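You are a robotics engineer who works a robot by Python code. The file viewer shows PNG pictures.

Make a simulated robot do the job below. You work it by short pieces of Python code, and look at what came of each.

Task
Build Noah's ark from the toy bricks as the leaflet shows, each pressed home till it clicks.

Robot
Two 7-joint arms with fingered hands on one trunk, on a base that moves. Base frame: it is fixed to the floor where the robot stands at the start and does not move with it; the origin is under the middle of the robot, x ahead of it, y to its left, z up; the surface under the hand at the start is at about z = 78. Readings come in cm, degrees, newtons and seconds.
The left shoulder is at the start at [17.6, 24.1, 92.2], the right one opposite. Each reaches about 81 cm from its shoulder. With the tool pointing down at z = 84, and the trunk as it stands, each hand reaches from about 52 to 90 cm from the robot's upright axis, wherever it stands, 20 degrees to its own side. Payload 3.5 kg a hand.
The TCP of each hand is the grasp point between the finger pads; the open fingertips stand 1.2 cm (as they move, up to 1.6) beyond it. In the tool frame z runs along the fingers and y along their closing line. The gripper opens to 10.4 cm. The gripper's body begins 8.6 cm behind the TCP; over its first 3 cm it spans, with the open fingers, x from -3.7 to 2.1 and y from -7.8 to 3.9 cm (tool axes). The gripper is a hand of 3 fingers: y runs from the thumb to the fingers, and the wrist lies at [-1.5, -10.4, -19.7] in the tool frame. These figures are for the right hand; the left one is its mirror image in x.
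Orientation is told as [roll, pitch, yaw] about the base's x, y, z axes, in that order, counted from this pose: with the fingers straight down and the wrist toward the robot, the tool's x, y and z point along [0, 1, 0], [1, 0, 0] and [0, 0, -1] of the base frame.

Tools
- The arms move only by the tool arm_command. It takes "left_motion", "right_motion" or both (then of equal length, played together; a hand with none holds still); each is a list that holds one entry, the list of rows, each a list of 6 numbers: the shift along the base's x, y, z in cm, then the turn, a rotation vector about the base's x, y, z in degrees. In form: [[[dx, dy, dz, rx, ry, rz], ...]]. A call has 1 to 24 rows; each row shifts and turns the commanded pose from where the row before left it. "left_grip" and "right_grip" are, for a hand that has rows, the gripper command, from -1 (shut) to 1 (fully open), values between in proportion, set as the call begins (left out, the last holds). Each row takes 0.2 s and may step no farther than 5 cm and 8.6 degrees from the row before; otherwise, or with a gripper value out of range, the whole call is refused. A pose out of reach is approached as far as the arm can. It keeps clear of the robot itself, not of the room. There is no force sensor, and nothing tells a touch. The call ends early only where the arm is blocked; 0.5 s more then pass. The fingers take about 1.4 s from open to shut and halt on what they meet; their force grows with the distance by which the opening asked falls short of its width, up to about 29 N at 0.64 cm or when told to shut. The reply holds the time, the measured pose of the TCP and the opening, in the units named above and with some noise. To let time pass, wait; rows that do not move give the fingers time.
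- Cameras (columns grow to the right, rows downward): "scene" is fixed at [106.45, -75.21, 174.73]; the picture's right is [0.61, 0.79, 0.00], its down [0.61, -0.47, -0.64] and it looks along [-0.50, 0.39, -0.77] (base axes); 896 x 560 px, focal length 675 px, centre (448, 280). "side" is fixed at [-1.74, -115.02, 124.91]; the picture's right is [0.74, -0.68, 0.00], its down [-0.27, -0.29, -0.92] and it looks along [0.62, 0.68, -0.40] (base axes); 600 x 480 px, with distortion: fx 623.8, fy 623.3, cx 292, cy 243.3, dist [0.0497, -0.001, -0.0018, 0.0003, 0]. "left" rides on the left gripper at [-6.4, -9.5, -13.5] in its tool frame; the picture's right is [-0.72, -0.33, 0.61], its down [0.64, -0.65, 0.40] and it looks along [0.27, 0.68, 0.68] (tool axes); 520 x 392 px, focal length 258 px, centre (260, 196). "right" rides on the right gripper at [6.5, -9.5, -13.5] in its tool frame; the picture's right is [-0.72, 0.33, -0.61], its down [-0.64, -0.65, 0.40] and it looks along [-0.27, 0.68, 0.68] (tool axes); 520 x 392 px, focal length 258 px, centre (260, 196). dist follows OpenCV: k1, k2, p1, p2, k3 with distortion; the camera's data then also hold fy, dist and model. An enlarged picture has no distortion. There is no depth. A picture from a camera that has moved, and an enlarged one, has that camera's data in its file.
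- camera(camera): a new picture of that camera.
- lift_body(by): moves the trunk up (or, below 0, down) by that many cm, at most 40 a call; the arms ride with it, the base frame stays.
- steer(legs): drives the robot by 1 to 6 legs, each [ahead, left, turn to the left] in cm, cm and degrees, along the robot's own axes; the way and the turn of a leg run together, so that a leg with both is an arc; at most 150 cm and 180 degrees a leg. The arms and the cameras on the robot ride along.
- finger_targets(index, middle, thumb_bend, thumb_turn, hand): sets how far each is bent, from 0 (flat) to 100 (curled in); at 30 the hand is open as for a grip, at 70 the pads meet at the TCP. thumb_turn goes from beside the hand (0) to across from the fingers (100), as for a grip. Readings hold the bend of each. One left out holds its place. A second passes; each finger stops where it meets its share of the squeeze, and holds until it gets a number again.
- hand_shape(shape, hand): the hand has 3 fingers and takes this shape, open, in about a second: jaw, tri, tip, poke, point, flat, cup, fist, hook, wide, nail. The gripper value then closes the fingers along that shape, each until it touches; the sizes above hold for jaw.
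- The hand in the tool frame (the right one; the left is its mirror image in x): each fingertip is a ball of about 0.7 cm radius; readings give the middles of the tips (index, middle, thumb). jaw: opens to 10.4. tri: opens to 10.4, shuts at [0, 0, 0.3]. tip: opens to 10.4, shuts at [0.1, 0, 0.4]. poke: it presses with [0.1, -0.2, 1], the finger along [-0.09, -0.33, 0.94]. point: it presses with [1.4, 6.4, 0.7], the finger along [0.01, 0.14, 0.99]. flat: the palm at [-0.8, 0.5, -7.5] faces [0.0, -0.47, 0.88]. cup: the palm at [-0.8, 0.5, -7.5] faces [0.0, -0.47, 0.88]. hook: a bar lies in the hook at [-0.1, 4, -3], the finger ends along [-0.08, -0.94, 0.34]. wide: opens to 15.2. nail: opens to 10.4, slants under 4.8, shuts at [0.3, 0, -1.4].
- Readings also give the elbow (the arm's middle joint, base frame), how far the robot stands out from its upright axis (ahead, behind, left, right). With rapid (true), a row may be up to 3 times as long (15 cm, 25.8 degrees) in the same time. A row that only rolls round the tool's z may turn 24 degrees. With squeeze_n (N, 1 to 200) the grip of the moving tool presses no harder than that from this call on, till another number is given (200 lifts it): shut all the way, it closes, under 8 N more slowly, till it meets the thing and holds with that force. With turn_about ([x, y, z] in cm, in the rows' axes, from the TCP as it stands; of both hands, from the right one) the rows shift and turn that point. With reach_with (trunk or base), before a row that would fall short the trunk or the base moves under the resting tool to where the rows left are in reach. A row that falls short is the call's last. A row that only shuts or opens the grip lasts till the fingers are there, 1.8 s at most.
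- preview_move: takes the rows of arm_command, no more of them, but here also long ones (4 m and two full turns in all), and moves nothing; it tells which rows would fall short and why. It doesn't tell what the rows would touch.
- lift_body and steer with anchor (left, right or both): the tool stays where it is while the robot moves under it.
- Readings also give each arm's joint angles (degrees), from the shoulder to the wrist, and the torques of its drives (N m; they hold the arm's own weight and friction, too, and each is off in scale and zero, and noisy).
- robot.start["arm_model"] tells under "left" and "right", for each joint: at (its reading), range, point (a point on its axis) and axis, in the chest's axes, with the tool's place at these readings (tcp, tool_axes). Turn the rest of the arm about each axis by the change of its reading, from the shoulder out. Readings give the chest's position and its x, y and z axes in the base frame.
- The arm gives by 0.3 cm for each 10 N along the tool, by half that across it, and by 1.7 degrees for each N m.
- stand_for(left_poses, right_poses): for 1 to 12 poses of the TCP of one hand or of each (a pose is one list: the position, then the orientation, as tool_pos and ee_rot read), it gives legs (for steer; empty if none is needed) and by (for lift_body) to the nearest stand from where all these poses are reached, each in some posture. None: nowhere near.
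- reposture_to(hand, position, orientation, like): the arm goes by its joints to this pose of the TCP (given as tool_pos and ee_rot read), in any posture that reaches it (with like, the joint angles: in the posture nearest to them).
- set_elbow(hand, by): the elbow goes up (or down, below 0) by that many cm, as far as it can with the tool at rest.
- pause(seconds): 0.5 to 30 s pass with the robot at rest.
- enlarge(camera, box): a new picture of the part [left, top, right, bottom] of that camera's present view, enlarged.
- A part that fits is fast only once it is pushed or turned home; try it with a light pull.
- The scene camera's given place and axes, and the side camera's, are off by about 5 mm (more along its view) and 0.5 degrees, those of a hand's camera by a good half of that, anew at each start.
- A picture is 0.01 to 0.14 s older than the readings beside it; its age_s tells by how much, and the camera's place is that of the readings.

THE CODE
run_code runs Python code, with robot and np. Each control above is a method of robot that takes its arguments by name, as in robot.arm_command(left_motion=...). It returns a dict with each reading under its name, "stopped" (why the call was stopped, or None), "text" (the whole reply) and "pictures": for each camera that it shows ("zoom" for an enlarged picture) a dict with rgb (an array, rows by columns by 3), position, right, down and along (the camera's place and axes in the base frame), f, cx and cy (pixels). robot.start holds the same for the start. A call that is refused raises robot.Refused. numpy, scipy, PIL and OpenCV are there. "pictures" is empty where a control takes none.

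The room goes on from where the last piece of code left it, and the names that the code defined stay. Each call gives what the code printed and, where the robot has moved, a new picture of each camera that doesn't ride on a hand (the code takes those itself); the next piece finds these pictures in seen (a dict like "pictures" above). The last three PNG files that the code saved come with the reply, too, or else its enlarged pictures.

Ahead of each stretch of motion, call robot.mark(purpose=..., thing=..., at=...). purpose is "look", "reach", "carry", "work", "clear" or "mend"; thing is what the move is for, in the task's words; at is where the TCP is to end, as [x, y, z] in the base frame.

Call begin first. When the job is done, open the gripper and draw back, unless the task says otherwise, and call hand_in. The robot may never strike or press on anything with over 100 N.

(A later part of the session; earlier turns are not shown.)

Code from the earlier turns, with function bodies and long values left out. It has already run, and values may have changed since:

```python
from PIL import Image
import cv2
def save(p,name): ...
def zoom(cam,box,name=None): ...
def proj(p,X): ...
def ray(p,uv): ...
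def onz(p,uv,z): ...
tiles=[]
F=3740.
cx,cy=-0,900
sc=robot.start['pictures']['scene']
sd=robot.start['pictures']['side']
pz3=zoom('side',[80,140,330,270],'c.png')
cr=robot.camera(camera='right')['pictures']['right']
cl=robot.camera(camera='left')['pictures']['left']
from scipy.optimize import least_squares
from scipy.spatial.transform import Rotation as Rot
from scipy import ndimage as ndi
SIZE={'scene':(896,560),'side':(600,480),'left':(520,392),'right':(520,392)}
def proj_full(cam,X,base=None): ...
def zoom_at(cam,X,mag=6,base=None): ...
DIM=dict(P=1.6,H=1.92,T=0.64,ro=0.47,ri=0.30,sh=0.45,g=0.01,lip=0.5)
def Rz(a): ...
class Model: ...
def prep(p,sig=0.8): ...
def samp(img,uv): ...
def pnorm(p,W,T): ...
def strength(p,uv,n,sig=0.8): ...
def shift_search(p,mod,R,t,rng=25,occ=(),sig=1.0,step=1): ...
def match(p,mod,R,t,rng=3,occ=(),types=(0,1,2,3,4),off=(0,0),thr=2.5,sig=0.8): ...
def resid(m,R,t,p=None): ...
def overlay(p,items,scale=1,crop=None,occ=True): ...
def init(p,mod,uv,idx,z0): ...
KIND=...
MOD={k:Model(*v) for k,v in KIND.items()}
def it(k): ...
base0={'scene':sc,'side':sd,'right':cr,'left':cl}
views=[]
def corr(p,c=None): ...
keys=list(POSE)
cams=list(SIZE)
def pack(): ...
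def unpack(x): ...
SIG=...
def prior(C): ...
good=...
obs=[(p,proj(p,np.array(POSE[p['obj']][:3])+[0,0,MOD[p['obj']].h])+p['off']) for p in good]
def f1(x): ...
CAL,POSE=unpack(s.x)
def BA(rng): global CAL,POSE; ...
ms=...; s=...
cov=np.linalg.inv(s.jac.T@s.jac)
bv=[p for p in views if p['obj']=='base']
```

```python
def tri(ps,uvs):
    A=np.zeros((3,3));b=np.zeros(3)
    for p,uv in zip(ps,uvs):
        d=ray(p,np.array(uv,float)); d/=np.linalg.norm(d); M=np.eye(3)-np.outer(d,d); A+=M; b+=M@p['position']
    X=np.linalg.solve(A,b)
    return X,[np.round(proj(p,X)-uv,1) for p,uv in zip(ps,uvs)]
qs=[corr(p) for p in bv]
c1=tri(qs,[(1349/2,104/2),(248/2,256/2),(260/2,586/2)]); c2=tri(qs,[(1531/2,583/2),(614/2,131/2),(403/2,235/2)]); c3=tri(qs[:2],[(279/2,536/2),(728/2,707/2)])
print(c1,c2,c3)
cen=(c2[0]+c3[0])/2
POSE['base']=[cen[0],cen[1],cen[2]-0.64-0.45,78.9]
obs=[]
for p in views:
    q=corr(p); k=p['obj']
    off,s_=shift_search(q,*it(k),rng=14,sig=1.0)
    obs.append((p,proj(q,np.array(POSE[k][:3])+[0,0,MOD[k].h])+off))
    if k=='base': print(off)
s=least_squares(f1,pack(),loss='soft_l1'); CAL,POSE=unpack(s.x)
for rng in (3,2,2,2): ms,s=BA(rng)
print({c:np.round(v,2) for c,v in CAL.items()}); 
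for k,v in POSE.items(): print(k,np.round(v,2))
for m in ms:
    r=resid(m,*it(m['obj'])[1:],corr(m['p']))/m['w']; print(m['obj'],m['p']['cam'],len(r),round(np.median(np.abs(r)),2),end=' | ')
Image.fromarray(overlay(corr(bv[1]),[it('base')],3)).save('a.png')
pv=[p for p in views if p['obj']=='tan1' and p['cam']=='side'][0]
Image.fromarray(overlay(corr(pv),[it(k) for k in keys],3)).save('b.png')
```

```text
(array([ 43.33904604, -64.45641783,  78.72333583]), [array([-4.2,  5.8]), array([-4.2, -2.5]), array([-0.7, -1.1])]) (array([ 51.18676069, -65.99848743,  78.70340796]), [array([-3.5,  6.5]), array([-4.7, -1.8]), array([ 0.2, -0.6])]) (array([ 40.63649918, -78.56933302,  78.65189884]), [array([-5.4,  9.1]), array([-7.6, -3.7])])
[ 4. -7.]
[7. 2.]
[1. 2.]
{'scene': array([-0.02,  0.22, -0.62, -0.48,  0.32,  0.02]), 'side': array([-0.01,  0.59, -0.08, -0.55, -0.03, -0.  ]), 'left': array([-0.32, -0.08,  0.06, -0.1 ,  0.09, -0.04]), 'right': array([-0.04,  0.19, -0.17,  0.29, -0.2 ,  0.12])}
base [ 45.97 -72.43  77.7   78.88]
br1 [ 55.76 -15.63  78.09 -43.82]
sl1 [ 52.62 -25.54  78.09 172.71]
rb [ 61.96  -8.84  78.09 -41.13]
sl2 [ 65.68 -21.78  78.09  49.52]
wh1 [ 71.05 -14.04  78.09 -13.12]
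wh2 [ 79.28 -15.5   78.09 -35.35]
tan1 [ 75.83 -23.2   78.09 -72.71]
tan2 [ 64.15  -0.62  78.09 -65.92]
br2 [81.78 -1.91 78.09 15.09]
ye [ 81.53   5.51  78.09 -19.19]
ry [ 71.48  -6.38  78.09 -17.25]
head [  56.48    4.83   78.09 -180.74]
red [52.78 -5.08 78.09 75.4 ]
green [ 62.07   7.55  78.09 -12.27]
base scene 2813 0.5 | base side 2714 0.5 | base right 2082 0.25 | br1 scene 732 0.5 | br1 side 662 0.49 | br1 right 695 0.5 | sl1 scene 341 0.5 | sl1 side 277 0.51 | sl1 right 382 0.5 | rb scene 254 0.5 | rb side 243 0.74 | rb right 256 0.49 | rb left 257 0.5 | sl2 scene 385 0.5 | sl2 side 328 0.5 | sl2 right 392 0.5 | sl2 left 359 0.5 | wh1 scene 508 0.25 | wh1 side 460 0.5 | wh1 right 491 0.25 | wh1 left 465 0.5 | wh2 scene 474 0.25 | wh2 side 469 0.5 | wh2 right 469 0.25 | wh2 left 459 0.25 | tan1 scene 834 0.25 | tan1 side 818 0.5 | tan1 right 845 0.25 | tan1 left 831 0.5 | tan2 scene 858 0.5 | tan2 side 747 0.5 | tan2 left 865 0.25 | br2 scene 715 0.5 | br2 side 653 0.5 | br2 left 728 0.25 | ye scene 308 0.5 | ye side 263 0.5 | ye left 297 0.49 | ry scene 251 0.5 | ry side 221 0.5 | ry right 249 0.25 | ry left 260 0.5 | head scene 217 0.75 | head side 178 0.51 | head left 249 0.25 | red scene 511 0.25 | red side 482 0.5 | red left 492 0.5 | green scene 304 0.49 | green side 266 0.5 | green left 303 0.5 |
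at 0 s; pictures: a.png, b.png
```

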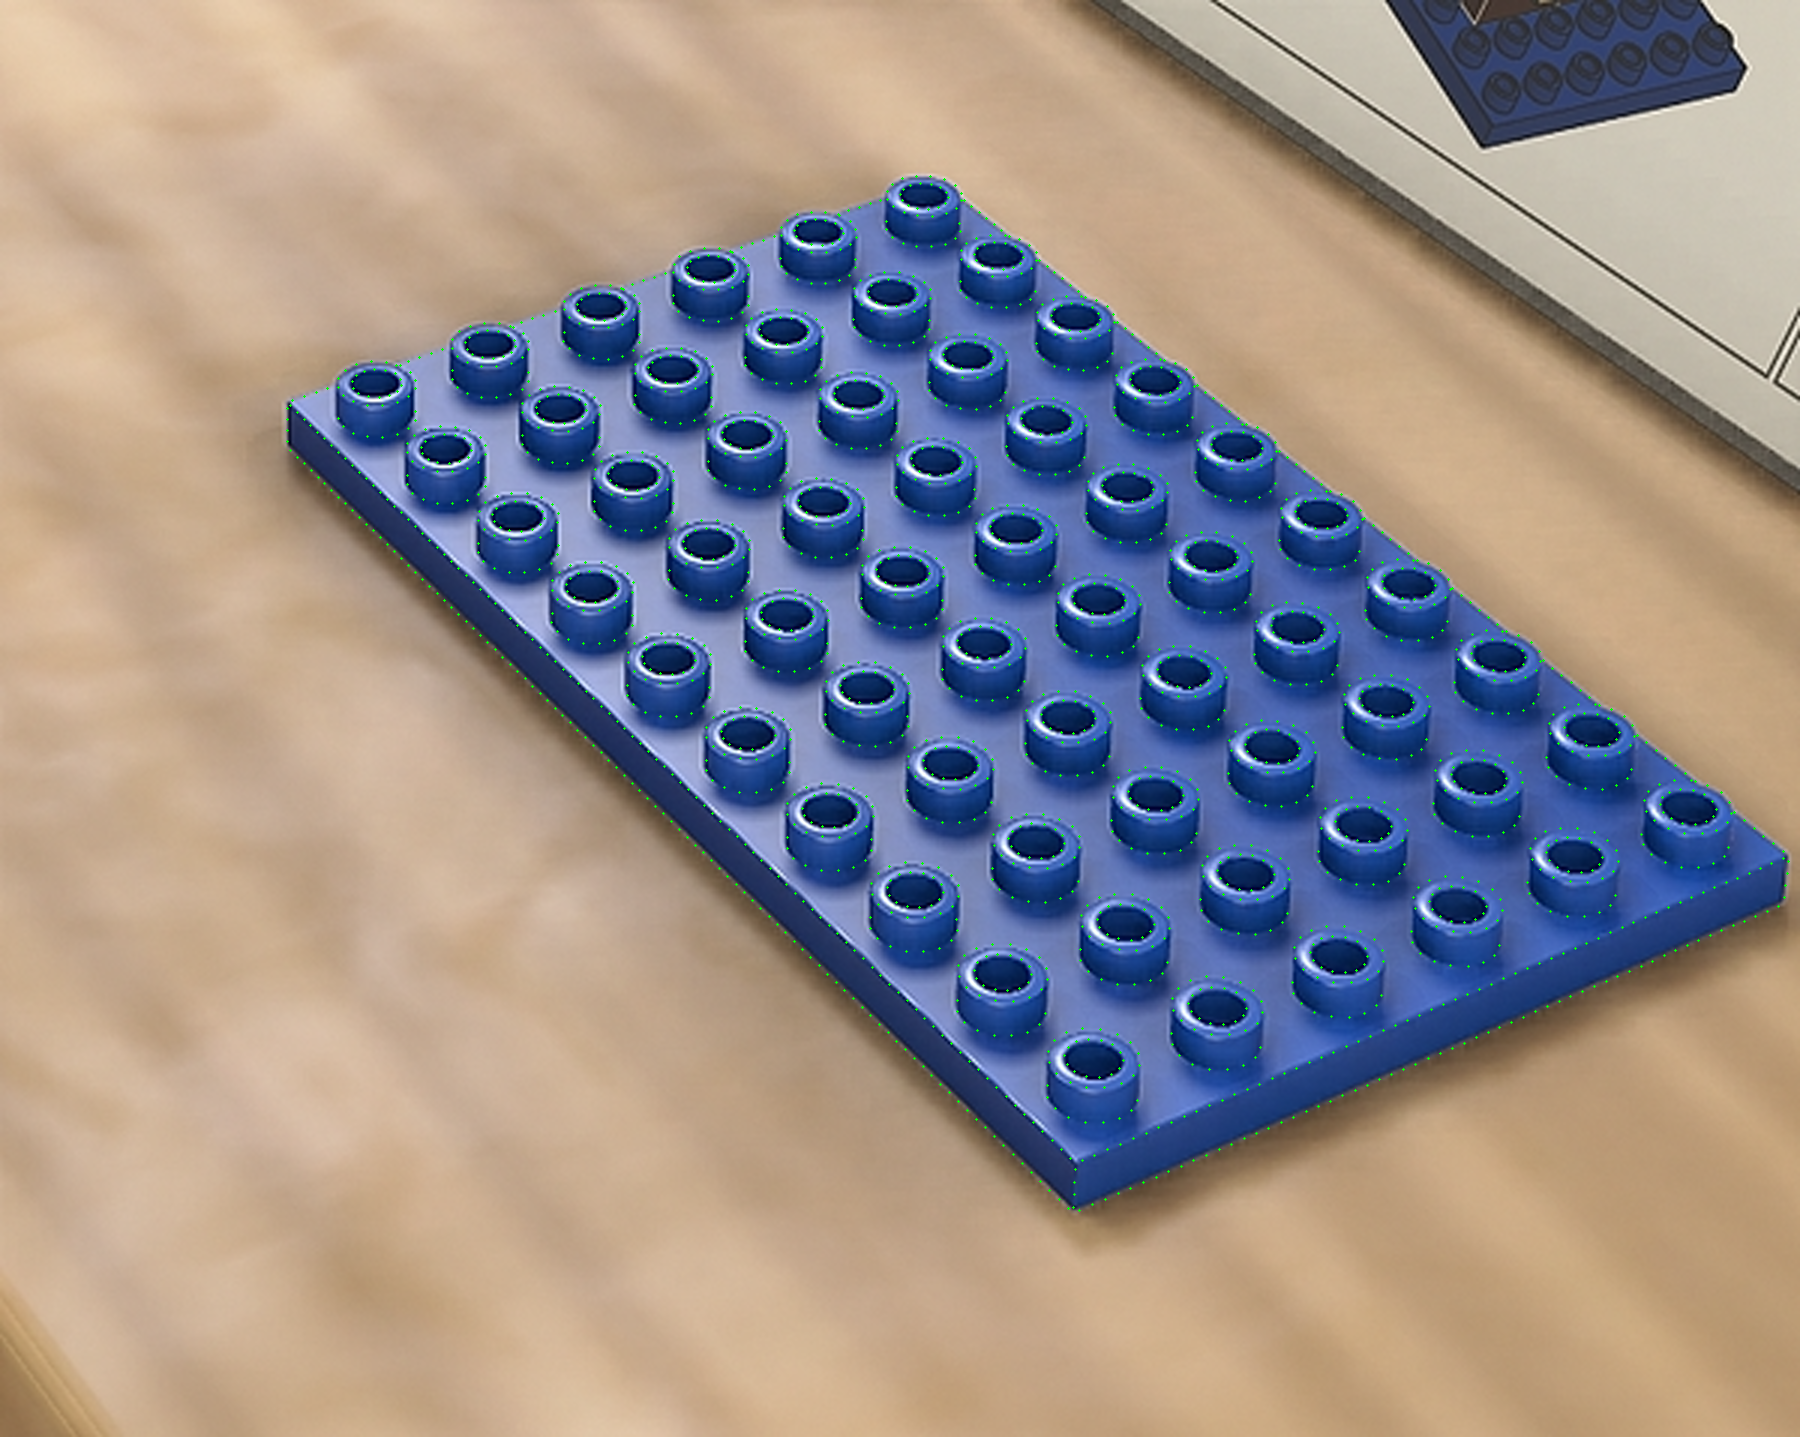

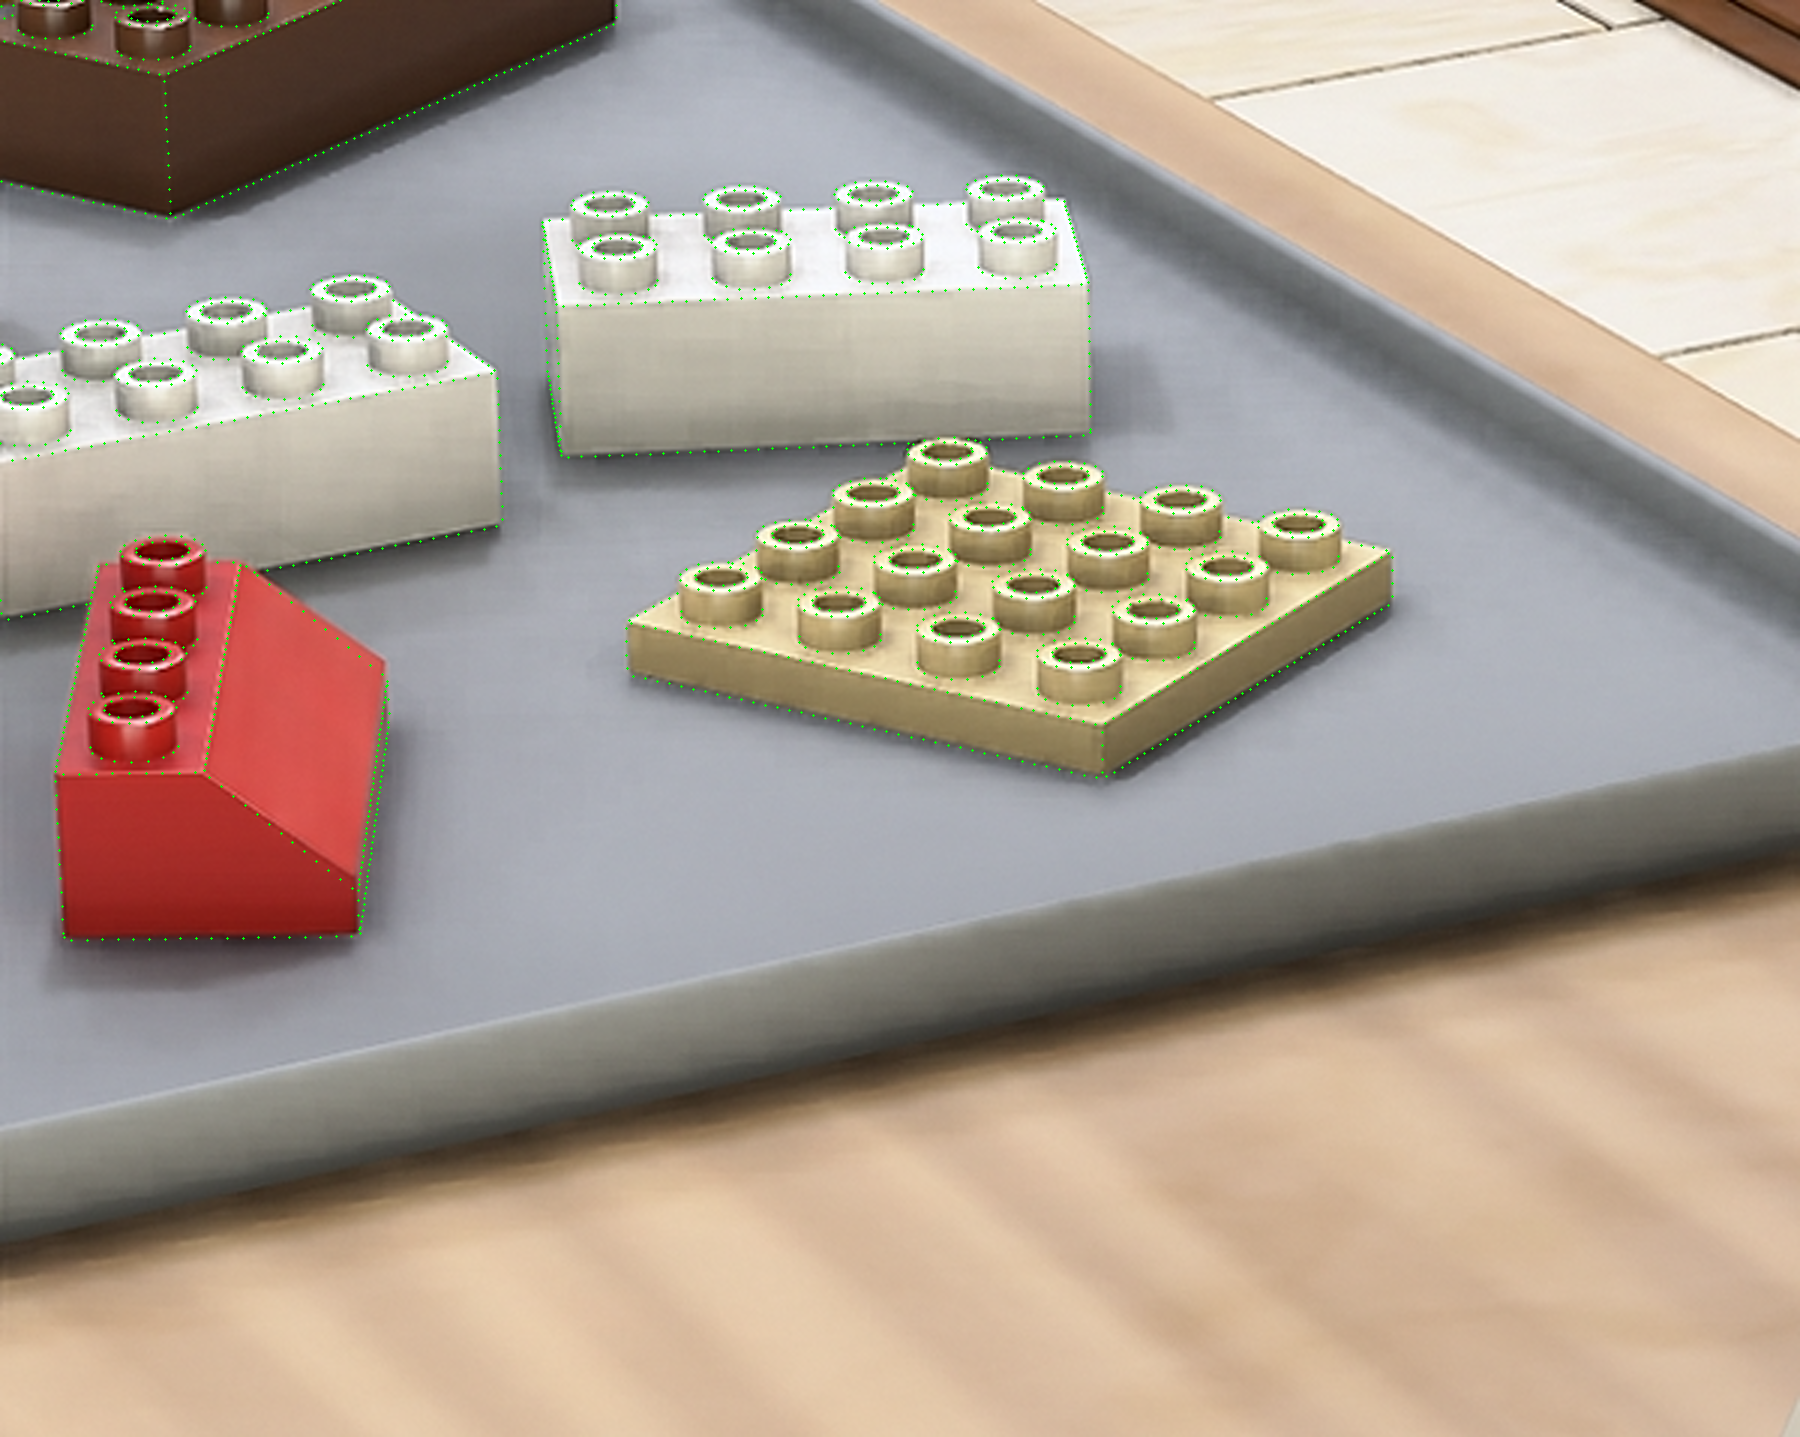

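```python
def GN(f,x0,npri=0,iters=4,c=0.8,eps=1e-4,wd=1/3.):
    x=np.array(x0,float)
    for _ in range(iters):
        r=f(x); J=np.stack([(f(x+eps*e)-r)/eps for e in np.eye(len(x))],1)
        w=np.ones(len(r)); n=len(r)-npri; w[:n]=wd**2/(1+(r[:n]/c)**2)
        Hs=J.T@(J*w[:,None])+1e-9*np.eye(len(x)); x=x-np.linalg.solve(Hs,J.T@(w*r))
    return x,np.linalg.inv(Hs)
def prep(p,sig=0.8):
    key='h%.1f'%sig
    if key not in p:
        im=(p['rgb'].astype(np.float32)+8)**0.8*3.2
        p[key]=(np.stack([ndi.gaussian_filter(im[...,c],sig,order=(0,1)) for c in range(3)],-1),np.stack([ndi.gaussian_filter(im[...,c],sig,order=(1,0)) for c in range(3)],-1))
    return p[key]
for p in views: p.pop('g0.8',None); p.pop('g1.2',None); prep(p)
DIM['lip']=0.64
MOD={k:Model(*v) for k,v in KIND.items()}
def getms(rng):
    ms=[]
    for p in views:
        q=corr(p); k=p['obj']
        m=match(q,*it(k),rng=rng,occ=[it(j) for j in keys if j!=k and np.hypot(*(np.array(POSE[j][:2])-POSE[k][:2]))<12])
        if len(m['X'])>20: m['obj']=k; ms.append(m)
    return ms
def BA(rng):
    global CAL,POSE
    ms=getms(rng)
    def f(x):
        C,Pp=unpack(x)
        r=[resid(m,Rz(Pp[m['obj']][3]),np.array(Pp[m['obj']][:3]),corr(m['p'],C[m['p']['cam']])) for m in ms]
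        return np.r_[np.concatenate(r),prior(C)]
    x,cov=GN(f,pack(),24,iters=2)
    CAL,POSE=unpack(x); return ms,cov
def dimfit(ms):
    # residual effect of ro, ri, sh, g, height
    def f(x):
        out=[]
        for m in ms:
            mod=MOD[m['obj']]; X=m['X'].copy(); ty=m['typ']
            i=np.argmin(np.linalg.norm(X[:,None,:2]-mod.studs[None],axis=2),1); d=X[:,:2]-mod.studs[i]; d/=np.linalg.norm(d,axis=1,keepdims=True)
            X[:,:2]+=d*(x[0]*(ty==1)+x[1]*(ty==2)+x[2]*(ty==4))[:,None]
            X[:,2]+=x[3]*(ty==1)+x[4]*(ty==2)+x[6]*(ty==3)
            b=(ty==0)|(ty==3); X[b,0]*=1+x[5]/mod.a; X[b,1]*=1+x[5]/mod.b
            mm=dict(m,X=X); out.append(resid(mm,*it(m['obj'])[1:],corr(m['p'])))
        return np.concatenate(out)
    return GN(f,np.zeros(7))[0]
for i in range(3): ms,cov=BA(2)
print('ro,ri,rbase,zo,zi,size,zbottom',np.round(dimfit(ms),3))
print({c:np.round(v,2) for c,v in CAL.items()}); 
for k,v in POSE.items(): print(k,np.round(v,2))
```

```text
ro,ri,rbase,zo,zi,size,zbottom [-0.008 -0.01  -0.008 -0.016 -0.015 -0.005  0.042]
{'scene': array([-0.02,  0.21, -0.6 , -0.48,  0.32,  0.02]), 'side': array([-0.01,  0.58, -0.08, -0.55, -0.03, -0.  ]), 'left': array([-0.31, -0.09,  0.06, -0.11,  0.09, -0.04]), 'right': array([-0.05,  0.19, -0.17,  0.28, -0.2 ,  0.12])}
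base [ 45.97 -72.43  77.7   78.88]
br1 [ 55.75 -15.63  78.09 -43.81]
sl1 [ 52.61 -25.54  78.09 172.72]
rb [ 61.95  -8.85  78.09 -41.1 ]
sl2 [ 65.68 -21.78  78.09  49.52]
wh1 [ 71.04 -14.04  78.09 -13.12]
wh2 [ 79.27 -15.5   78.09 -35.34]
tan1 [ 75.82 -23.2   78.09 -72.7 ]
tan2 [ 64.14  -0.62  78.09 -65.91]
br2 [81.77 -1.91 78.09 15.1 ]
ye [ 81.52   5.5   78.09 -19.23]
ry [ 71.47  -6.38  78.09 -17.25]
head [  56.46    4.83   78.09 -180.54]
red [52.77 -5.09 78.09 75.4 ]
green [ 62.07   7.54  78.09 -12.28]
at 0 s; pictures: none, as the robot has not moved
```

```python
DIM.update(ro=0.462,ri=0.29,sh=0.44,g=0.015)
MOD={k:Model(*v) for k,v in KIND.items()}
for i in range(2): ms,cov=BA(2)
print({c:np.round(v,2) for c,v in CAL.items()}, np.round(POSE['base'],2),np.round(POSE['br1'],2))
def C_(p,cam): 
    p=dict(p); p['cam']=cam; return corr(p)
tray=C_(zoom('scene',[440,190,780,450]),'scene')
def topdown(p,z,x0,x1,y0,y1,s):
    xs=np.arange(x1,x0,-1/s); ys=np.arange(y1,y0,-1/s)
    G=np.stack(np.meshgrid(xs,ys,indexing='ij'),-1); G=np.concatenate([G,np.full(G.shape[:2]+(1,),z)],-1)
    uv=(proj(p,G)-0.5).astype(np.float32)
    return cv2.remap(p['rgb'].astype(np.uint8),uv[...,0],uv[...,1],cv2.INTER_LINEAR),(lambda P:(int((y1-P[1])*s),int((x1-P[0])*s)))
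im,tp=topdown(tray,79.2,38,95,-40,20,20)
for k in keys[1:]:
    mod,R,t=it(k); cs=np.array([[1,1],[1,-1],[-1,-1],[-1,1]])*[mod.a,mod.b]@R[:2,:2].T+t[:2]
    cv2.polylines(im,[np.array([tp(c) for c in cs])],True,(0,255,0),1); cv2.putText(im,k,tp(t),0,0.6,(0,0,255),2)
Image.fromarray(im).save('a.png')
# leaflet corners / tray corners by triangulation
S0=C_(sc,'scene'); M0=C_(dict(tiles[0],f=F,cx=cx,cy=cy),'side'); P3=C_(pz3,'side')
print('leaf top-left',tri([S0,M0],[(428,398),(270*2,38*2)]))
print('leaf bottom',onz(M0,np.array([(32*2,566*2),(672*2,1002*2)]),77.7))
print('tray corner',tri([tray,P3],[(108,171),(133,357)]),tri([tray,P3],[(336,549),(589,258)]))
```

```text
{'scene': array([ 0.04,  0.18, -0.53, -0.48,  0.29,  0.03]), 'side': array([-0.04,  0.53,  0.  , -0.55, -0.01, -0.  ]), 'left': array([-0.26, -0.09,  0.04, -0.07,  0.08, -0.06]), 'right': array([-0.04,  0.17, -0.17,  0.28, -0.17,  0.13])} [ 45.97 -72.4   77.78  78.87] [ 55.75 -15.67  78.17 -43.81]
leaf top-left (array([ 74.32288028, -52.77024341, 104.31561998]), [array([ 0.4, -1.3]), array([5.1, 3. ])])
leaf bottom [[ 59.70401519 -50.31103323  77.7       ]
 [ 53.32521908 -91.48642869  77.7       ]]
tray corner (array([ 44.02383125, -25.15006693,  78.97688603]), [array([-0. ,  0.1]), array([-0.1, -0.1])]) (array([ 81.48124671, -33.96891307,  79.19975405]), [array([ 0.4, -1.3]), array([1. , 0.6])])
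at 0 s; pictures: a.png
```

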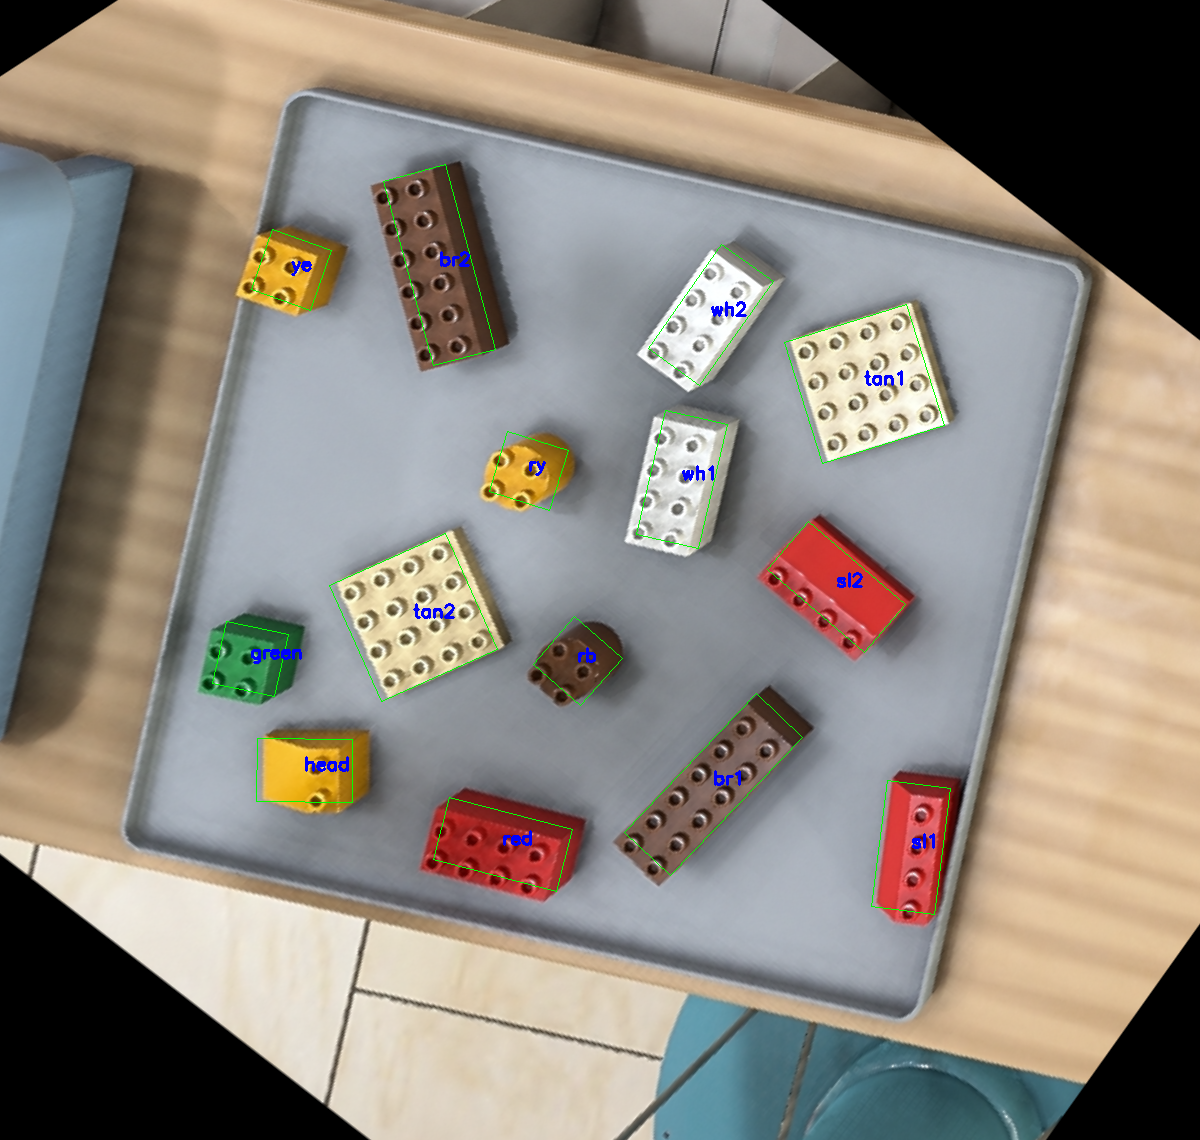

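```python
R0=np.array([[0,1,0],[1,0,0],[0,0,-1]],float).T
def Rtool(rpy): return Rot.from_euler('xyz',rpy,degrees=True).as_matrix()@R0
def rpy_of(R): return Rot.from_matrix(R@R0.T).as_euler('xyz',degrees=True)
AM=robot.start['arm_model']['right']
AX=np.array(AM['axis']); AX/=np.linalg.norm(AX,axis=1,keepdims=True); PT=np.array(AM['point']); Q0=np.array(AM['at']); RG=np.array(AM['range'])
def rod(a,t):
    K=np.array([[0,-a[2],a[1]],[a[2],0,-a[0]],[-a[1],a[0],0]]); return np.eye(3)+np.sin(t)*K+(1-np.cos(t))*K@K
def fk(q,full=False):
    R=np.eye(3); t=np.zeros(3); ax=[];pt=[]
    for i in range(7):
        ax.append(R@AX[i]); pt.append(R@PT[i]+t)
        Ri=rod(AX[i],np.radians(q[i]-Q0[i])); t=t+R@(PT[i]-Ri@PT[i]); R=R@Ri
    p=R@np.array(AM['tcp'])+t; Rt=R@np.array(AM['tool_axes']).T
    return (p,Rt,np.array(ax),np.array(pt)) if full else (p,Rt)
CH0=np.array(robot.start['chest position']); CA0=np.array(robot.start['chest axes']).T
print(CA0@fk(Q0)[0]+CH0, np.round(CA0@fk(Q0)[1],2))
def ik(p,R,stand=(0,0,0),q0=None,n=60):
    B=Rz(stand[2]); A=B@CA0; c=B@CH0+[stand[0],stand[1],0]
    pl=A.T@(np.array(p)-c); Rl=A.T@R
    q=np.array(Q0 if q0 is None else q0,float); mid=RG.mean(1); hw=(RG[:,1]-RG[:,0])/2
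    for i in range(n):
        pp,Rt,ax,pt=fk(q,True)
        e=np.r_[pl-pp,20*Rot.from_matrix(Rl@Rt.T).as_rotvec()]
        J=np.vstack([np.cross(ax,pp-pt).T,20*ax.T])
        Ji=J.T@np.linalg.inv(J@J.T+0.5*np.eye(6))
        u=(q-mid)/hw; g=-0.25*u**5*(i<n-8)
        dq=Ji@e+(np.eye(7)-Ji@J)@g; dq*=min(1,0.3/np.abs(dq).max()) if np.abs(dq).max()>0 else 1
        q=np.clip(q+np.degrees(dq),RG[:,0],RG[:,1])
    return q,np.linalg.norm(e),np.minimum(q-RG[:,0],RG[:,1]-q).min(),A@pt[3]+c
cand={'br2L':('br2',15.1),'br1L':('br1',-43.8),'br1X':('br1',46.2),'tan1':('tan1',17.3),'tan2':('tan2',24.1),'wh2X':('wh2',54.7),'wh1L':('wh1',-13.1),'sl1':('sl1',-7.3),'sl2':('sl2',49.5),'ye':('ye',-19.2),'rb':('rb',48.9),'rb2':('rb',-41.1),'ry':('ry',-17.2),'head':('head',0)}
PS={n:(np.r_[POSE[k][:2],79.6],Rtool([0,0,y])) for n,(k,y) in cand.items()}
PS['plX']=(np.array([46,-72.4,80]),Rtool([0,0,-11.1])); PS['plL']=(np.array([46,-72.4,80]),Rtool([0,0,-101.1])); PS['plG']=(np.array([45,-77,90]),Rtool([0,0,-11.1])); PS['plL2']=(np.array([46,-72.4,88]),Rtool([0,0,-101.1]))
for st in [(0,0,0),(8,0,0),(10,-4,0),(10,-2,-12),(12,6,-12),(8,-8,0),(8,-12,8)]:
    print(st)
    out=[]
    for n,(p,R) in PS.items():
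        q,e,mg,el=ik(p,R,st); out.append('%s e%.1f m%d q4=%d q6=%d'%(n,e,mg,q[3],q[5]))
    print('  ',' | '.join(out))
ps=[list(map(float,p))+list(map(float,rpy_of(R))) for n,(p,R) in PS.items() if n in('br2L','br1L','tan1','wh2X','sl1','sl2','ye','head','plX','plL','plG','tan2')]
print(robot.stand_for(right_poses=ps)['text'])
```

```text
[ 41.837328 -40.72     102.596736] [[ 0.  1. -0.]
 [ 1. -0. -0.]
 [-0. -0. -1.]]
(0, 0, 0)
   br2L e25.5 m0 q4=60 q6=-60 | br1L e2.5 m0 q4=121 q6=-97 | br1X e0.0 m20 q4=123 q6=-43 | tan1 e0.0 m5 q4=75 q6=-49 | tan2 e9.1 m0 q4=100 q6=-63 | wh2X e12.3 m0 q4=43 q6=-63 | wh1L e4.3 m0 q4=91 q6=-74 | sl1 e0.0 m4 q4=139 q6=-67 | sl2 e0.0 m18 q4=94 q6=-48 | ye e38.9 m0 q4=65 q6=-86 | rb e0.0 m5 q4=105 q6=-45 | rb2 e11.5 m0 q4=103 q6=-102 | ry e15.1 m0 q4=86 q6=-84 | head e18.6 m0 q4=113 q6=-88 | plX e0.0 m30 q4=66 q6=-84 | plL e0.0 m32 q4=79 q6=-82 | plG e0.0 m24 q4=26 q6=-84 | plL2 e0.0 m26 q4=72 q6=-83
(8, 0, 0)
   br2L e16.3 m0 q4=80 q6=-64 | br1L e2.2 m0 q4=136 q6=-98 | br1X e0.0 m3 q4=140 q6=-44 | tan1 e0.0 m15 q4=100 q6=-48 | tan2 e6.1 m0 q4=118 q6=-67 | wh2X e0.0 m3 q4=75 q6=-53 | wh1L e0.0 m0 q4=112 q6=-76 | sl1 e9.0 m0 q4=144 q6=-69 | sl2 e0.0 m28 q4=115 q6=-45 | ye e31.8 m0 q4=80 q6=-90 | rb e0.0 m11 q4=124 q6=-44 | rb2 e9.1 m0 q4=119 q6=-104 | ry e9.9 m0 q4=104 q6=-89 | head e18.1 m0 q4=126 q6=-91 | plX e0.0 m24 q4=75 q6=-90 | plL e0.0 m5 q4=93 q6=-109 | plG e0.0 m11 q4=43 q6=-103 | plL2 e2.0 m0 q4=87 q6=-115
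(10, -4, 0)
   br2L e19.4 m0 q4=84 q6=-67 | br1L e6.3 m0 q4=135 q6=-102 | br1X e0.2 m0 q4=144 q6=-45 | tan1 e0.0 m12 q4=106 q6=-50 | tan2 e11.2 m0 q4=118 q6=-72 | wh2X e0.0 m1 q4=82 q6=-50 | wh1L e3.4 m0 q4=113 q6=-83 | sl1 e11.8 m0 q4=144 q6=-72 | sl2 e0.0 m22 q4=121 q6=-43 | ye e35.2 m0 q4=83 q6=-93 | rb e0.0 m4 q4=126 q6=-47 | rb2 e13.6 m0 q4=119 q6=-105 | ry e14.3 m0 q4=106 q6=-93 | head e23.2 m0 q4=126 q6=-91 | plX e0.0 m23 q4=89 q6=-91 | plL e0.0 m1 q4=106 q6=-113 | plG e0.0 m4 q4=65 q6=-110 | plL2 e4.8 m0 q4=100 q6=-115
(10, -2, -12)
   br2L e32.7 m0 q4=83 q6=-65 | br1L e13.3 m0 q4=128 q6=-101 | br1X e0.0 m5 q4=132 q6=-44 | tan1 e3.6 m0 q4=91 q6=-53 | tan2 e21.3 m0 q4=114 q6=-69 | wh2X e15.9 m0 q4=70 q6=-54 | wh1L e15.3 m0 q4=105 q6=-84 | sl1 e3.5 m0 q4=144 q6=-72 | sl2 e0.0 m6 q4=108 q6=-44 | ye e46.5 m0 q4=87 q6=-93 | rb e6.9 m0 q4=115 q6=-50 | rb2 e22.5 m0 q4=115 q6=-102 | ry e25.7 m0 q4=103 q6=-90 | head e30.5 m0 q4=125 q6=-86 | plX e0.0 m31 q4=89 q6=-83 | plL e0.0 m5 q4=100 q6=-109 | plG e0.0 m32 q4=65 q6=-82 | plL2 e0.0 m23 q4=94 q6=-85
(12, 6, -12)
   br2L e22.2 m0 q4=85 q6=-62 | br1L e3.9 m0 q4=137 q6=-97 | br1X e0.0 m6 q4=137 q6=-41 | tan1 e0.0 m6 q4=95 q6=-47 | tan2 e10.1 m0 q4=120 q6=-65 | wh2X e6.4 m0 q4=71 q6=-56 | wh1L e4.3 m0 q4=111 q6=-77 | sl1 e6.3 m0 q4=144 q6=-64 | sl2 e0.0 m19 q4=110 q6=-46 | ye e36.2 m0 q4=89 q6=-90 | rb e0.0 m4 q4=122 q6=-43 | rb2 e12.5 m0 q4=122 q6=-101 | ry e14.8 m0 q4=107 q6=-87 | head e20.5 m0 q4=132 q6=-85 | plX e0.0 m31 q4=63 q6=-83 | plL e0.0 m15 q4=83 q6=-99 | plG e0.6 m16 q4=18 q6=-86 | plL2 e0.0 m28 q4=77 q6=-81
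(8, -8, 0)
   br2L e26.1 m0 q4=79 q6=-67 | br1L e10.6 m0 q4=128 q6=-105 | br1X e0.0 m5 q4=138 q6=-48 | tan1 e0.0 m5 q4=100 q6=-52 | tan2 e17.0 m0 q4=112 q6=-73 | wh2X e5.6 m0 q4=74 q6=-52 | wh1L e9.1 m0 q4=106 q6=-86 | sl1 e7.1 m0 q4=144 q6=-77 | sl2 e0.0 m16 q4=117 q6=-43 | ye e41.3 m0 q4=79 q6=-94 | rb e1.8 m0 q4=119 q6=-50 | rb2 e18.7 m0 q4=112 q6=-106 | ry e20.3 m0 q4=100 q6=-93 | head e28.1 m0 q4=120 q6=-92 | plX e0.0 m25 q4=100 q6=-89 | plL e1.1 m0 q4=112 q6=-115 | plG e0.0 m8 q4=78 q6=-106 | plL2 e7.6 m0 q4=106 q6=-115
(8, -12, 8)
   br2L e20.2 m0 q4=79 q6=-69 | br1L e8.7 m0 q4=129 q6=-106 | br1X e0.0 m0 q4=143 q6=-51 | tan1 e0.0 m13 q4=108 q6=-54 | tan2 e13.4 m0 q4=113 q6=-76 | wh2X e0.0 m3 q4=84 q6=-48 | wh1L e4.7 m0 q4=110 q6=-87 | sl1 e10.4 m0 q4=144 q6=-79 | sl2 e0.0 m19 q4=124 q6=-43 | ye e36.8 m0 q4=76 q6=-95 | rb e0.0 m2 q4=124 q6=-51 | rb2 e15.6 m0 q4=113 q6=-108 | ry e15.9 m0 q4=101 q6=-96 | head e26.0 m0 q4=119 q6=-95 | plX e0.0 m23 q4=105 q6=-91 | plL e0.8 m0 q4=119 q6=-115 | plG e0.0 m7 q4=84 q6=-107 | plL2 e4.8 m0 q4=112 q6=-115
legs: [[22.5, -7.5, 0.0], [0.0, 0.0, 30.0]]
by: 30.0
at 0 s; pictures: scene, side
```

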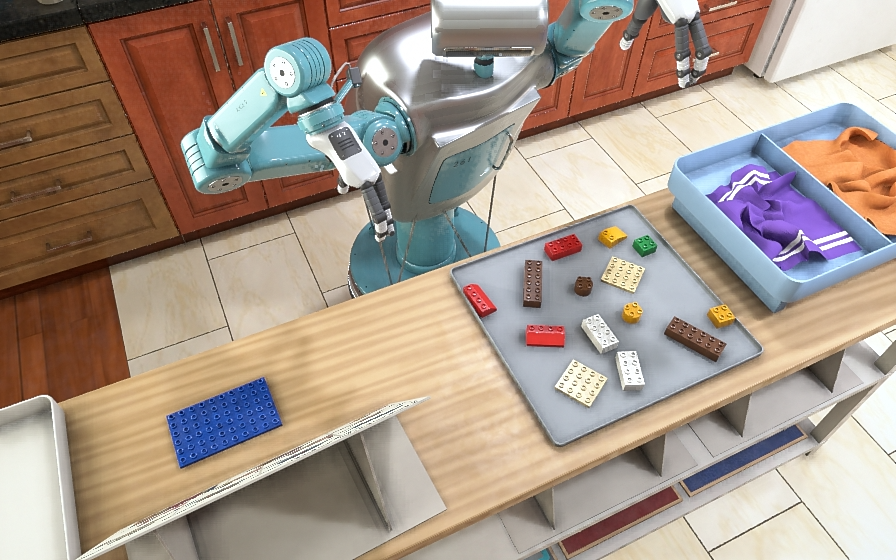

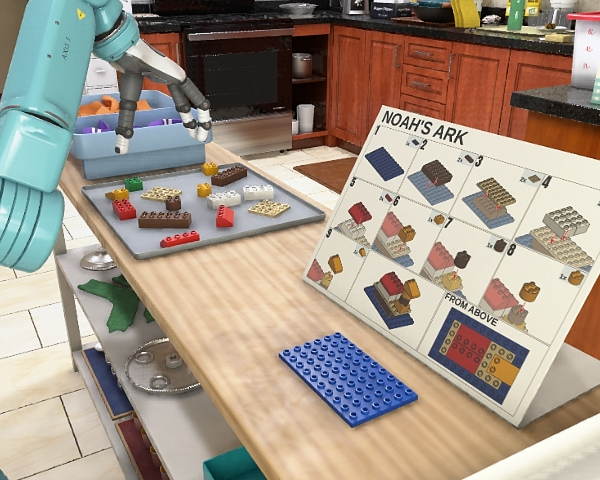

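```python
rng_=np.random.default_rng(0)
def ikm(p,R,stand=(0,0,0),N=12):
    sols=[]
    for i in range(N):
        q0=Q0 if i==0 else RG[:,0]+rng_.random(7)*(RG[:,1]-RG[:,0])
        q,e,mg,el=ik(p,R,stand,q0,n=50)
        if e<0.05: sols.append((mg,q,el))
    return sorted(sols,key=lambda s:-s[0])
for n,(p,R) in PS.items():
    q,e,mg,el=ik(p,R,(0,0,0)); print(n,np.round(q),round(e,1),np.round(el))
    for s_ in ikm(p,R)[:2]: print('     ',round(s_[0]),np.round(s_[1]),np.round(s_[2]))
p0=np.array(robot.start['right_tool_pos'])
for n in ('br2L','ye','head','br1L'):
    p,R=PS[n]; d=p+[0,0,0]-p0; rv=np.degrees(Rot.from_matrix(R@R0.T).as_rotvec())
    print(n,robot.preview_move(right_motion=[[list(map(float,np.r_[d,rv]))]])['text'])
```

```text
br2L [-53. 147.  82.  61.  79. -60.  42.] 25.5 [ 44. -38.  97.]
      12 [ 123.   -5.  -90.   27.  -98.   61. -160.] [ 47. -19.  96.]
      12 [ 123.   -5.  -89.   27.  -98.   61. -160.] [ 47. -19.  96.]
br1L [-32. 147.  70. 121.  84. -98. 130.] 2.5 [ 41. -38. 106.]
      15 [ 145.   30. -107.  121.  -97.  100.  -50.] [ 42. -37. 105.]
      15 [ 145.   30. -107.  121.  -97.  100.  -50.] [ 42. -37. 105.]
br1X [-24. 126.  57. 123.  97. -43.  21.] 0.0 [ 34. -47. 104.]
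      21 [-25. 126.  59. 123.  96. -44.  21.] [ 34. -47. 103.]
      21 [-26. 126.  59. 123.  96. -45.  21.] [ 34. -47. 103.]
tan1 [-41. 142.  65.  76.  97. -49.  21.] 0.0 [ 41. -41. 101.]
      47 [117.  40. -78.  76.  76. -68.  19.] [ 43. -41.  93.]
      5 [-41. 142.  65.  76.  97. -49.  21.] [ 41. -41. 101.]
tan2 [-46. 147.  80. 101.  74. -64.  61.] 9.1 [ 43. -38. 100.]
      41 [ 129.   22.  -93.   99. -109.   69. -122.] [ 46. -33.  99.]
      39 [121.  22. -83.  99.  66. -76.  55.] [ 47. -33.  95.]
wh2X [-55. 147.  83.  43. 120. -64. -38.] 12.3 [ 44. -38.  96.]
      31 [113.  13. -50.  33.  78. -79. -40.] [ 48. -29.  92.]
      31 [110.  10. -35.  33.  64. -83. -42.] [ 48. -28.  92.]
wh1L [-43. 147.  74.  91.  72. -75.  80.] 4.3 [ 43. -38. 101.]
      35 [ 131.   29.  -98.   91. -113.   80. -103.] [ 45. -36.  99.]
      29 [124.  29. -88.  91.  62. -86.  75.] [ 45. -36.  96.]
sl1 [ -5. 120.  42. 140.  73. -67.  85.] 0.0 [ 28. -49. 105.]
      4 [  -1.  123.   36.  140. -106.   64.  -94.] [ 28. -48. 107.]
      4 [  -1.  122.   37.  140. -106.   64.  -94.] [ 28. -49. 107.]
sl2 [-36. 129.  63.  95. 116. -49. -15.] 0.0 [ 37. -46. 101.]
      39 [103.  50. -57.  95.  88. -76.  -8.] [ 39. -46.  89.]
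      38 [102.  50. -56.  95.  87. -77.  -8.] [ 39. -45.  89.]
ye [-53. 147.  82.  66.  67. -86.  91.] 38.9 [ 44. -38.  97.]
rb [-37. 141.  68. 106.  99. -45.  18.] 0.0 [ 41. -41. 103.]
      38 [106.  37. -63. 106.  77. -76.  16.] [ 43. -40.  89.]
      29 [ 97.  32. -50. 106.  71. -86.  13.] [ 43. -38.  85.]
rb2 [ -44.  147.   80.  104.   77. -102.  123.] 11.5 [ 43. -38. 101.]
      19 [ 142.   16. -107.  100.  -99.   96.  -59.] [ 45. -29. 104.]
      16 [ 139.   16. -104.  100.   79.  -99.  121.] [ 45. -30. 103.]
ry [-49. 147.  81.  87.  68. -85.  89.] 15.1 [ 44. -38.  99.]
      32 [ 131.   14.  -99.   81. -111.   83.  -95.] [ 47. -29. 100.]
      32 [ 131.   14.  -98.   81. -112.   83.  -95.] [ 47. -29. 100.]
head [-44. 147.  84. 113.  71. -88. 106.] 18.6 [ 43. -38. 101.]
      29 [ 137.    6.  -97.  105. -107.   86.  -80.] [ 46. -24. 103.]
      29 [ 137.    6.  -97.  105. -107.   86.  -80.] [ 46. -25. 103.]
plX [  5.  77.  59.  67.  78. -85. -25.] 0.0 [ 18. -54.  88.]
      45 [112. 101. -72.  67. 100. -70. -24.] [ 15. -54.  93.]
      29 [140.  36.  91.  67. 104.  86.  86.] [ 38. -44. 101.]
plL [ 27. 110. -13.  80.  75. -82.  92.] 0.0 [ 20. -53. 102.]
      37 [107.  19.  66.  80. -80. -78.   7.] [ 45. -36.  89.]
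      28 [ 21. 119. -19.  80.  86. -73.  94.] [ 22. -51. 106.]
plG [  4. 104.  44.  26. 103. -85. -43.] 0.0 [ 23. -53. 100.]
      24 [-11. 102.  76.  26.  85. -89. -43.] [ 24. -53.  99.]
      24 [ -9. 102.  73.  26.  87. -89. -43.] [ 24. -53.  99.]
plL2 [ 24. 120.  -9.  73.  85. -84.  84.] 0.0 [ 21. -50. 107.]
      31 [116.  22.  58.  73. -85. -84.   8.] [ 45. -38.  94.]
      28 [ 24. 119.  -9.  73.  84. -85.  84.] [ 21. -50. 107.]
br2L right hand would fall short: row 1 (row 1: joint 2 at its end (1 is at the shoulder); short by 17.5 cm and 4.0 degrees; another posture of the arm reaches the last pose; with reach_with the robot looks for a place from which the rows are in reach)
right fingertips at the last pose, as now bent (base frame): [[87.2, 0.1, 79.3], [87.8, -1.5, 79.2], [76.1, -3.5, 79.4]]
ye right hand would fall short: row 1 (row 1: joint 2 at its end (1 is at the shoulder); short by 27.7 cm and 8.0 degrees; no clear posture reaches the last pose from here; it does with the base 7.1 cm ahead and 7.1 to the left; it does with the tool turned by [13.0, -27.0, 0.0] degrees about the base axes; with reach_with the robot looks for a place from which the rows are in reach)
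right fingertips at the last pose, as now bent (base frame): [[87.2, 4.1, 79.3], [86.8, 2.5, 79.2], [76.0, 7.4, 79.4]]
head right hand would fall short: row 1 (row 1: joint 2 at its end (1 is at the shoulder); short by 15.7 cm and 0.0 degrees; another posture of the arm reaches the last pose; with reach_with the robot looks for a place from which the rows are in reach)
right fingertips at the last pose, as now bent (base frame): [[62.3, 5.4, 79.3], [62.4, 3.7, 79.2], [50.6, 4.8, 79.4]]
br1L right hand would fall short: row 1 (row 1: joint 2, 6 at its end (1 is at the shoulder); short by 0.9 cm and 1.0 degrees; another posture of the arm reaches the last pose; with reach_with the robot looks for a place from which the rows are in reach)
right fingertips at the last pose, as now bent (base frame): [[60.4, -19.2, 79.3], [59.3, -20.5, 79.2], [51.6, -11.6, 79.4]]
at 0 s; pictures: scene, side
```

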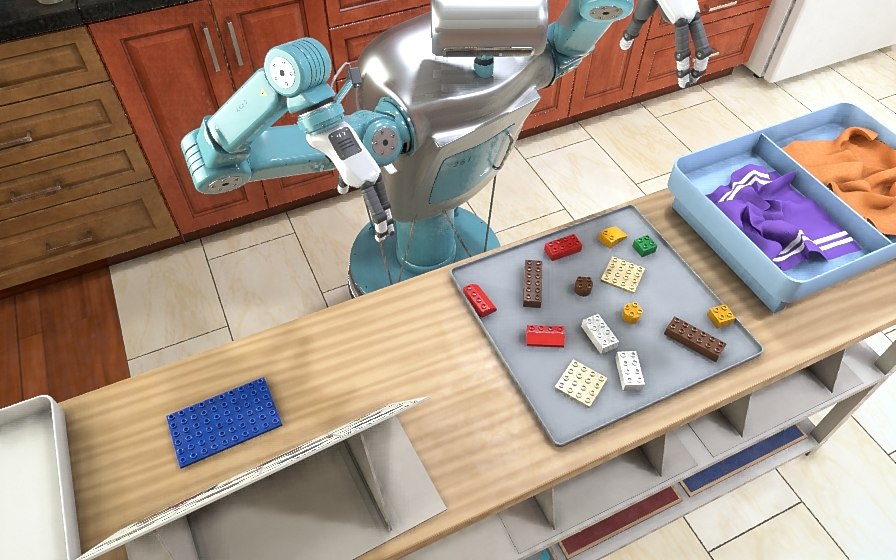

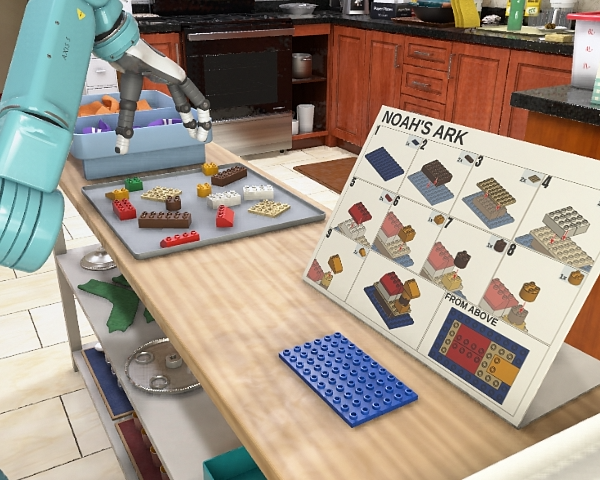

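```python
def swivel_sols(p,R,c,A,nsw=36):
    # analytic-ish: sample by numeric IK seeds along the branch
    pass
def ik2(p,R,c,A,q0,n=40):
    pl=A.T@(np.array(p)-c); Rl=A.T@R
    q=np.array(q0,float); mid=RG.mean(1); hw=(RG[:,1]-RG[:,0])/2
    for i in range(n):
        pp,Rt,ax,pt=fk(q,True)
        e=np.r_[pl-pp,20*Rot.from_matrix(Rl@Rt.T).as_rotvec()]
        J=np.vstack([np.cross(ax,pp-pt).T,20*ax.T]); Ji=J.T@np.linalg.inv(J@J.T+0.3*np.eye(6))
        u=(q-mid)/hw; dq=Ji@e+(np.eye(7)-Ji@J)@(-0.3*u**5*(i<n-8)); dq*=min(1,0.4/(np.abs(dq).max()+1e-9))
        q=np.clip(q+np.degrees(dq),RG[:,0],RG[:,1])
    return q,np.linalg.norm(e),np.minimum(q-RG[:,0],RG[:,1]-q).min(),A@pt[3]+c
use=['br2L','br1L','br1X','tan1','tan2','wh2X','wh1L','sl1','sl2','ye','rb','ry','head','plX','plL','plG','plL2']
def evalst(st,up=None,verbose=False):
    B=Rz(st[2]); 
    A=B@(CA0 if up is None else np.eye(3)); c=B@(CH0 if up is None else np.array([0,0,93.16+up]))+[st[0],st[1],0]
    out=[]
    for n in use:
        p,R=PS[n]; q,e,mg,el=ik2(p,R,c,A,[100,50,-70,80,80,-75,30] if up is None else [60,50,-60,80,70,-75,30])
        out.append(mg if e<0.05 else -e)
        if verbose: print(n,np.round(q),round(e,2),np.round(el))
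    return np.round(out).astype(int)
print(use)
for st in [(0,0,0),(6,6,0),(8,4,0),(10,2,0),(4,4,10),(2,2,15),(0,0,20),(8,10,-10)]: print(st,evalst(st))
for up in (10,20):
  for st in [(17,4,0),(17,0,15),(15,0,25),(14,-4,30),(12,-4,40)]: print(up,st,evalst(st,up))
zb=C_(zoom('scene',[320,120,560,320],'a.png'),'scene')
```

```text
['br2L', 'br1L', 'br1X', 'tan1', 'tan2', 'wh2X', 'wh1L', 'sl1', 'sl2', 'ye', 'rb', 'ry', 'head', 'plX', 'plL', 'plG', 'plL2']
(0, 0, 0) [17 13 21 43 37 31 28  4 42 -8 38 26 25 45 13 17  2]
(6, 6, 0) [41  5  9 42 25 38 26 -3 37 21 22 23 18 40 26 -4  9]
(8, 4, 0) [39  3  4 42 22 40 24 -6 31 20 18 22 18 40 31 -2 24]
(10, 2, 0) [38  2  0 38 20 41 23 -9 25 18 14 21 19 33 32 23 26]
(4, 4, 10) [39  1  6 43 20 39 23 -5 34 25 18 20 13 36 32 -5 30]
(2, 2, 15) [39  0  7 43 20 39 22 -5 34 25 19 19 14 35 28 -3 27]
(0, 0, 20) [39 -1  8 44 21 38 22 -4 36 25 20 19 14 32 25 -4 24]
(8, 10, -10) [31 10 15 43 29 37 29  1 41  9 28 26 21 29 22 -7 13]
10 (17, 4, 0) [31 14 17 52 36 43 32  1 46 -5 33 28 25 39 36  0 23]
10 (17, 0, 15) [ 45   5   3  44  25  50  26 -11  29  28  18  23  21  19  26  29  21]
10 (15, 0, 25) [ 44   0  -1  39  19  53  25 -14  26  27  14  21  17   9  18  22  12]
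10 (14, -4, 30) [ 43   2  -2  36  21  55  23 -17  22  27  13  19  18  -1  12   9   4]
10 (12, -4, 40) [ 44  -2  -4  34  15  56  21 -20  21  25   9  17  14   8  13   5   0]
20 (17, 4, 0) [26  8 24 62 42 30 38  9 52 -4 39 32 21  8 48  0 39]
20 (17, 0, 15) [48  2 10 50 31 59 31 -3 35 23 25 25 15 18 38 26 28]
20 (15, 0, 25) [54  1  7 45 26 64 32 -5 32 35 20 25 13 39 33 19 21]
20 (14, -4, 30) [53  0  5 42 27 66 30 -7 28 36 20 23 13  9 27  6 15]
20 (12, -4, 40) [55  1  3 40 22 62 27 -8 27 32 16 24 11  6 20  6 16]
at 0 s; pictures: a.png
```

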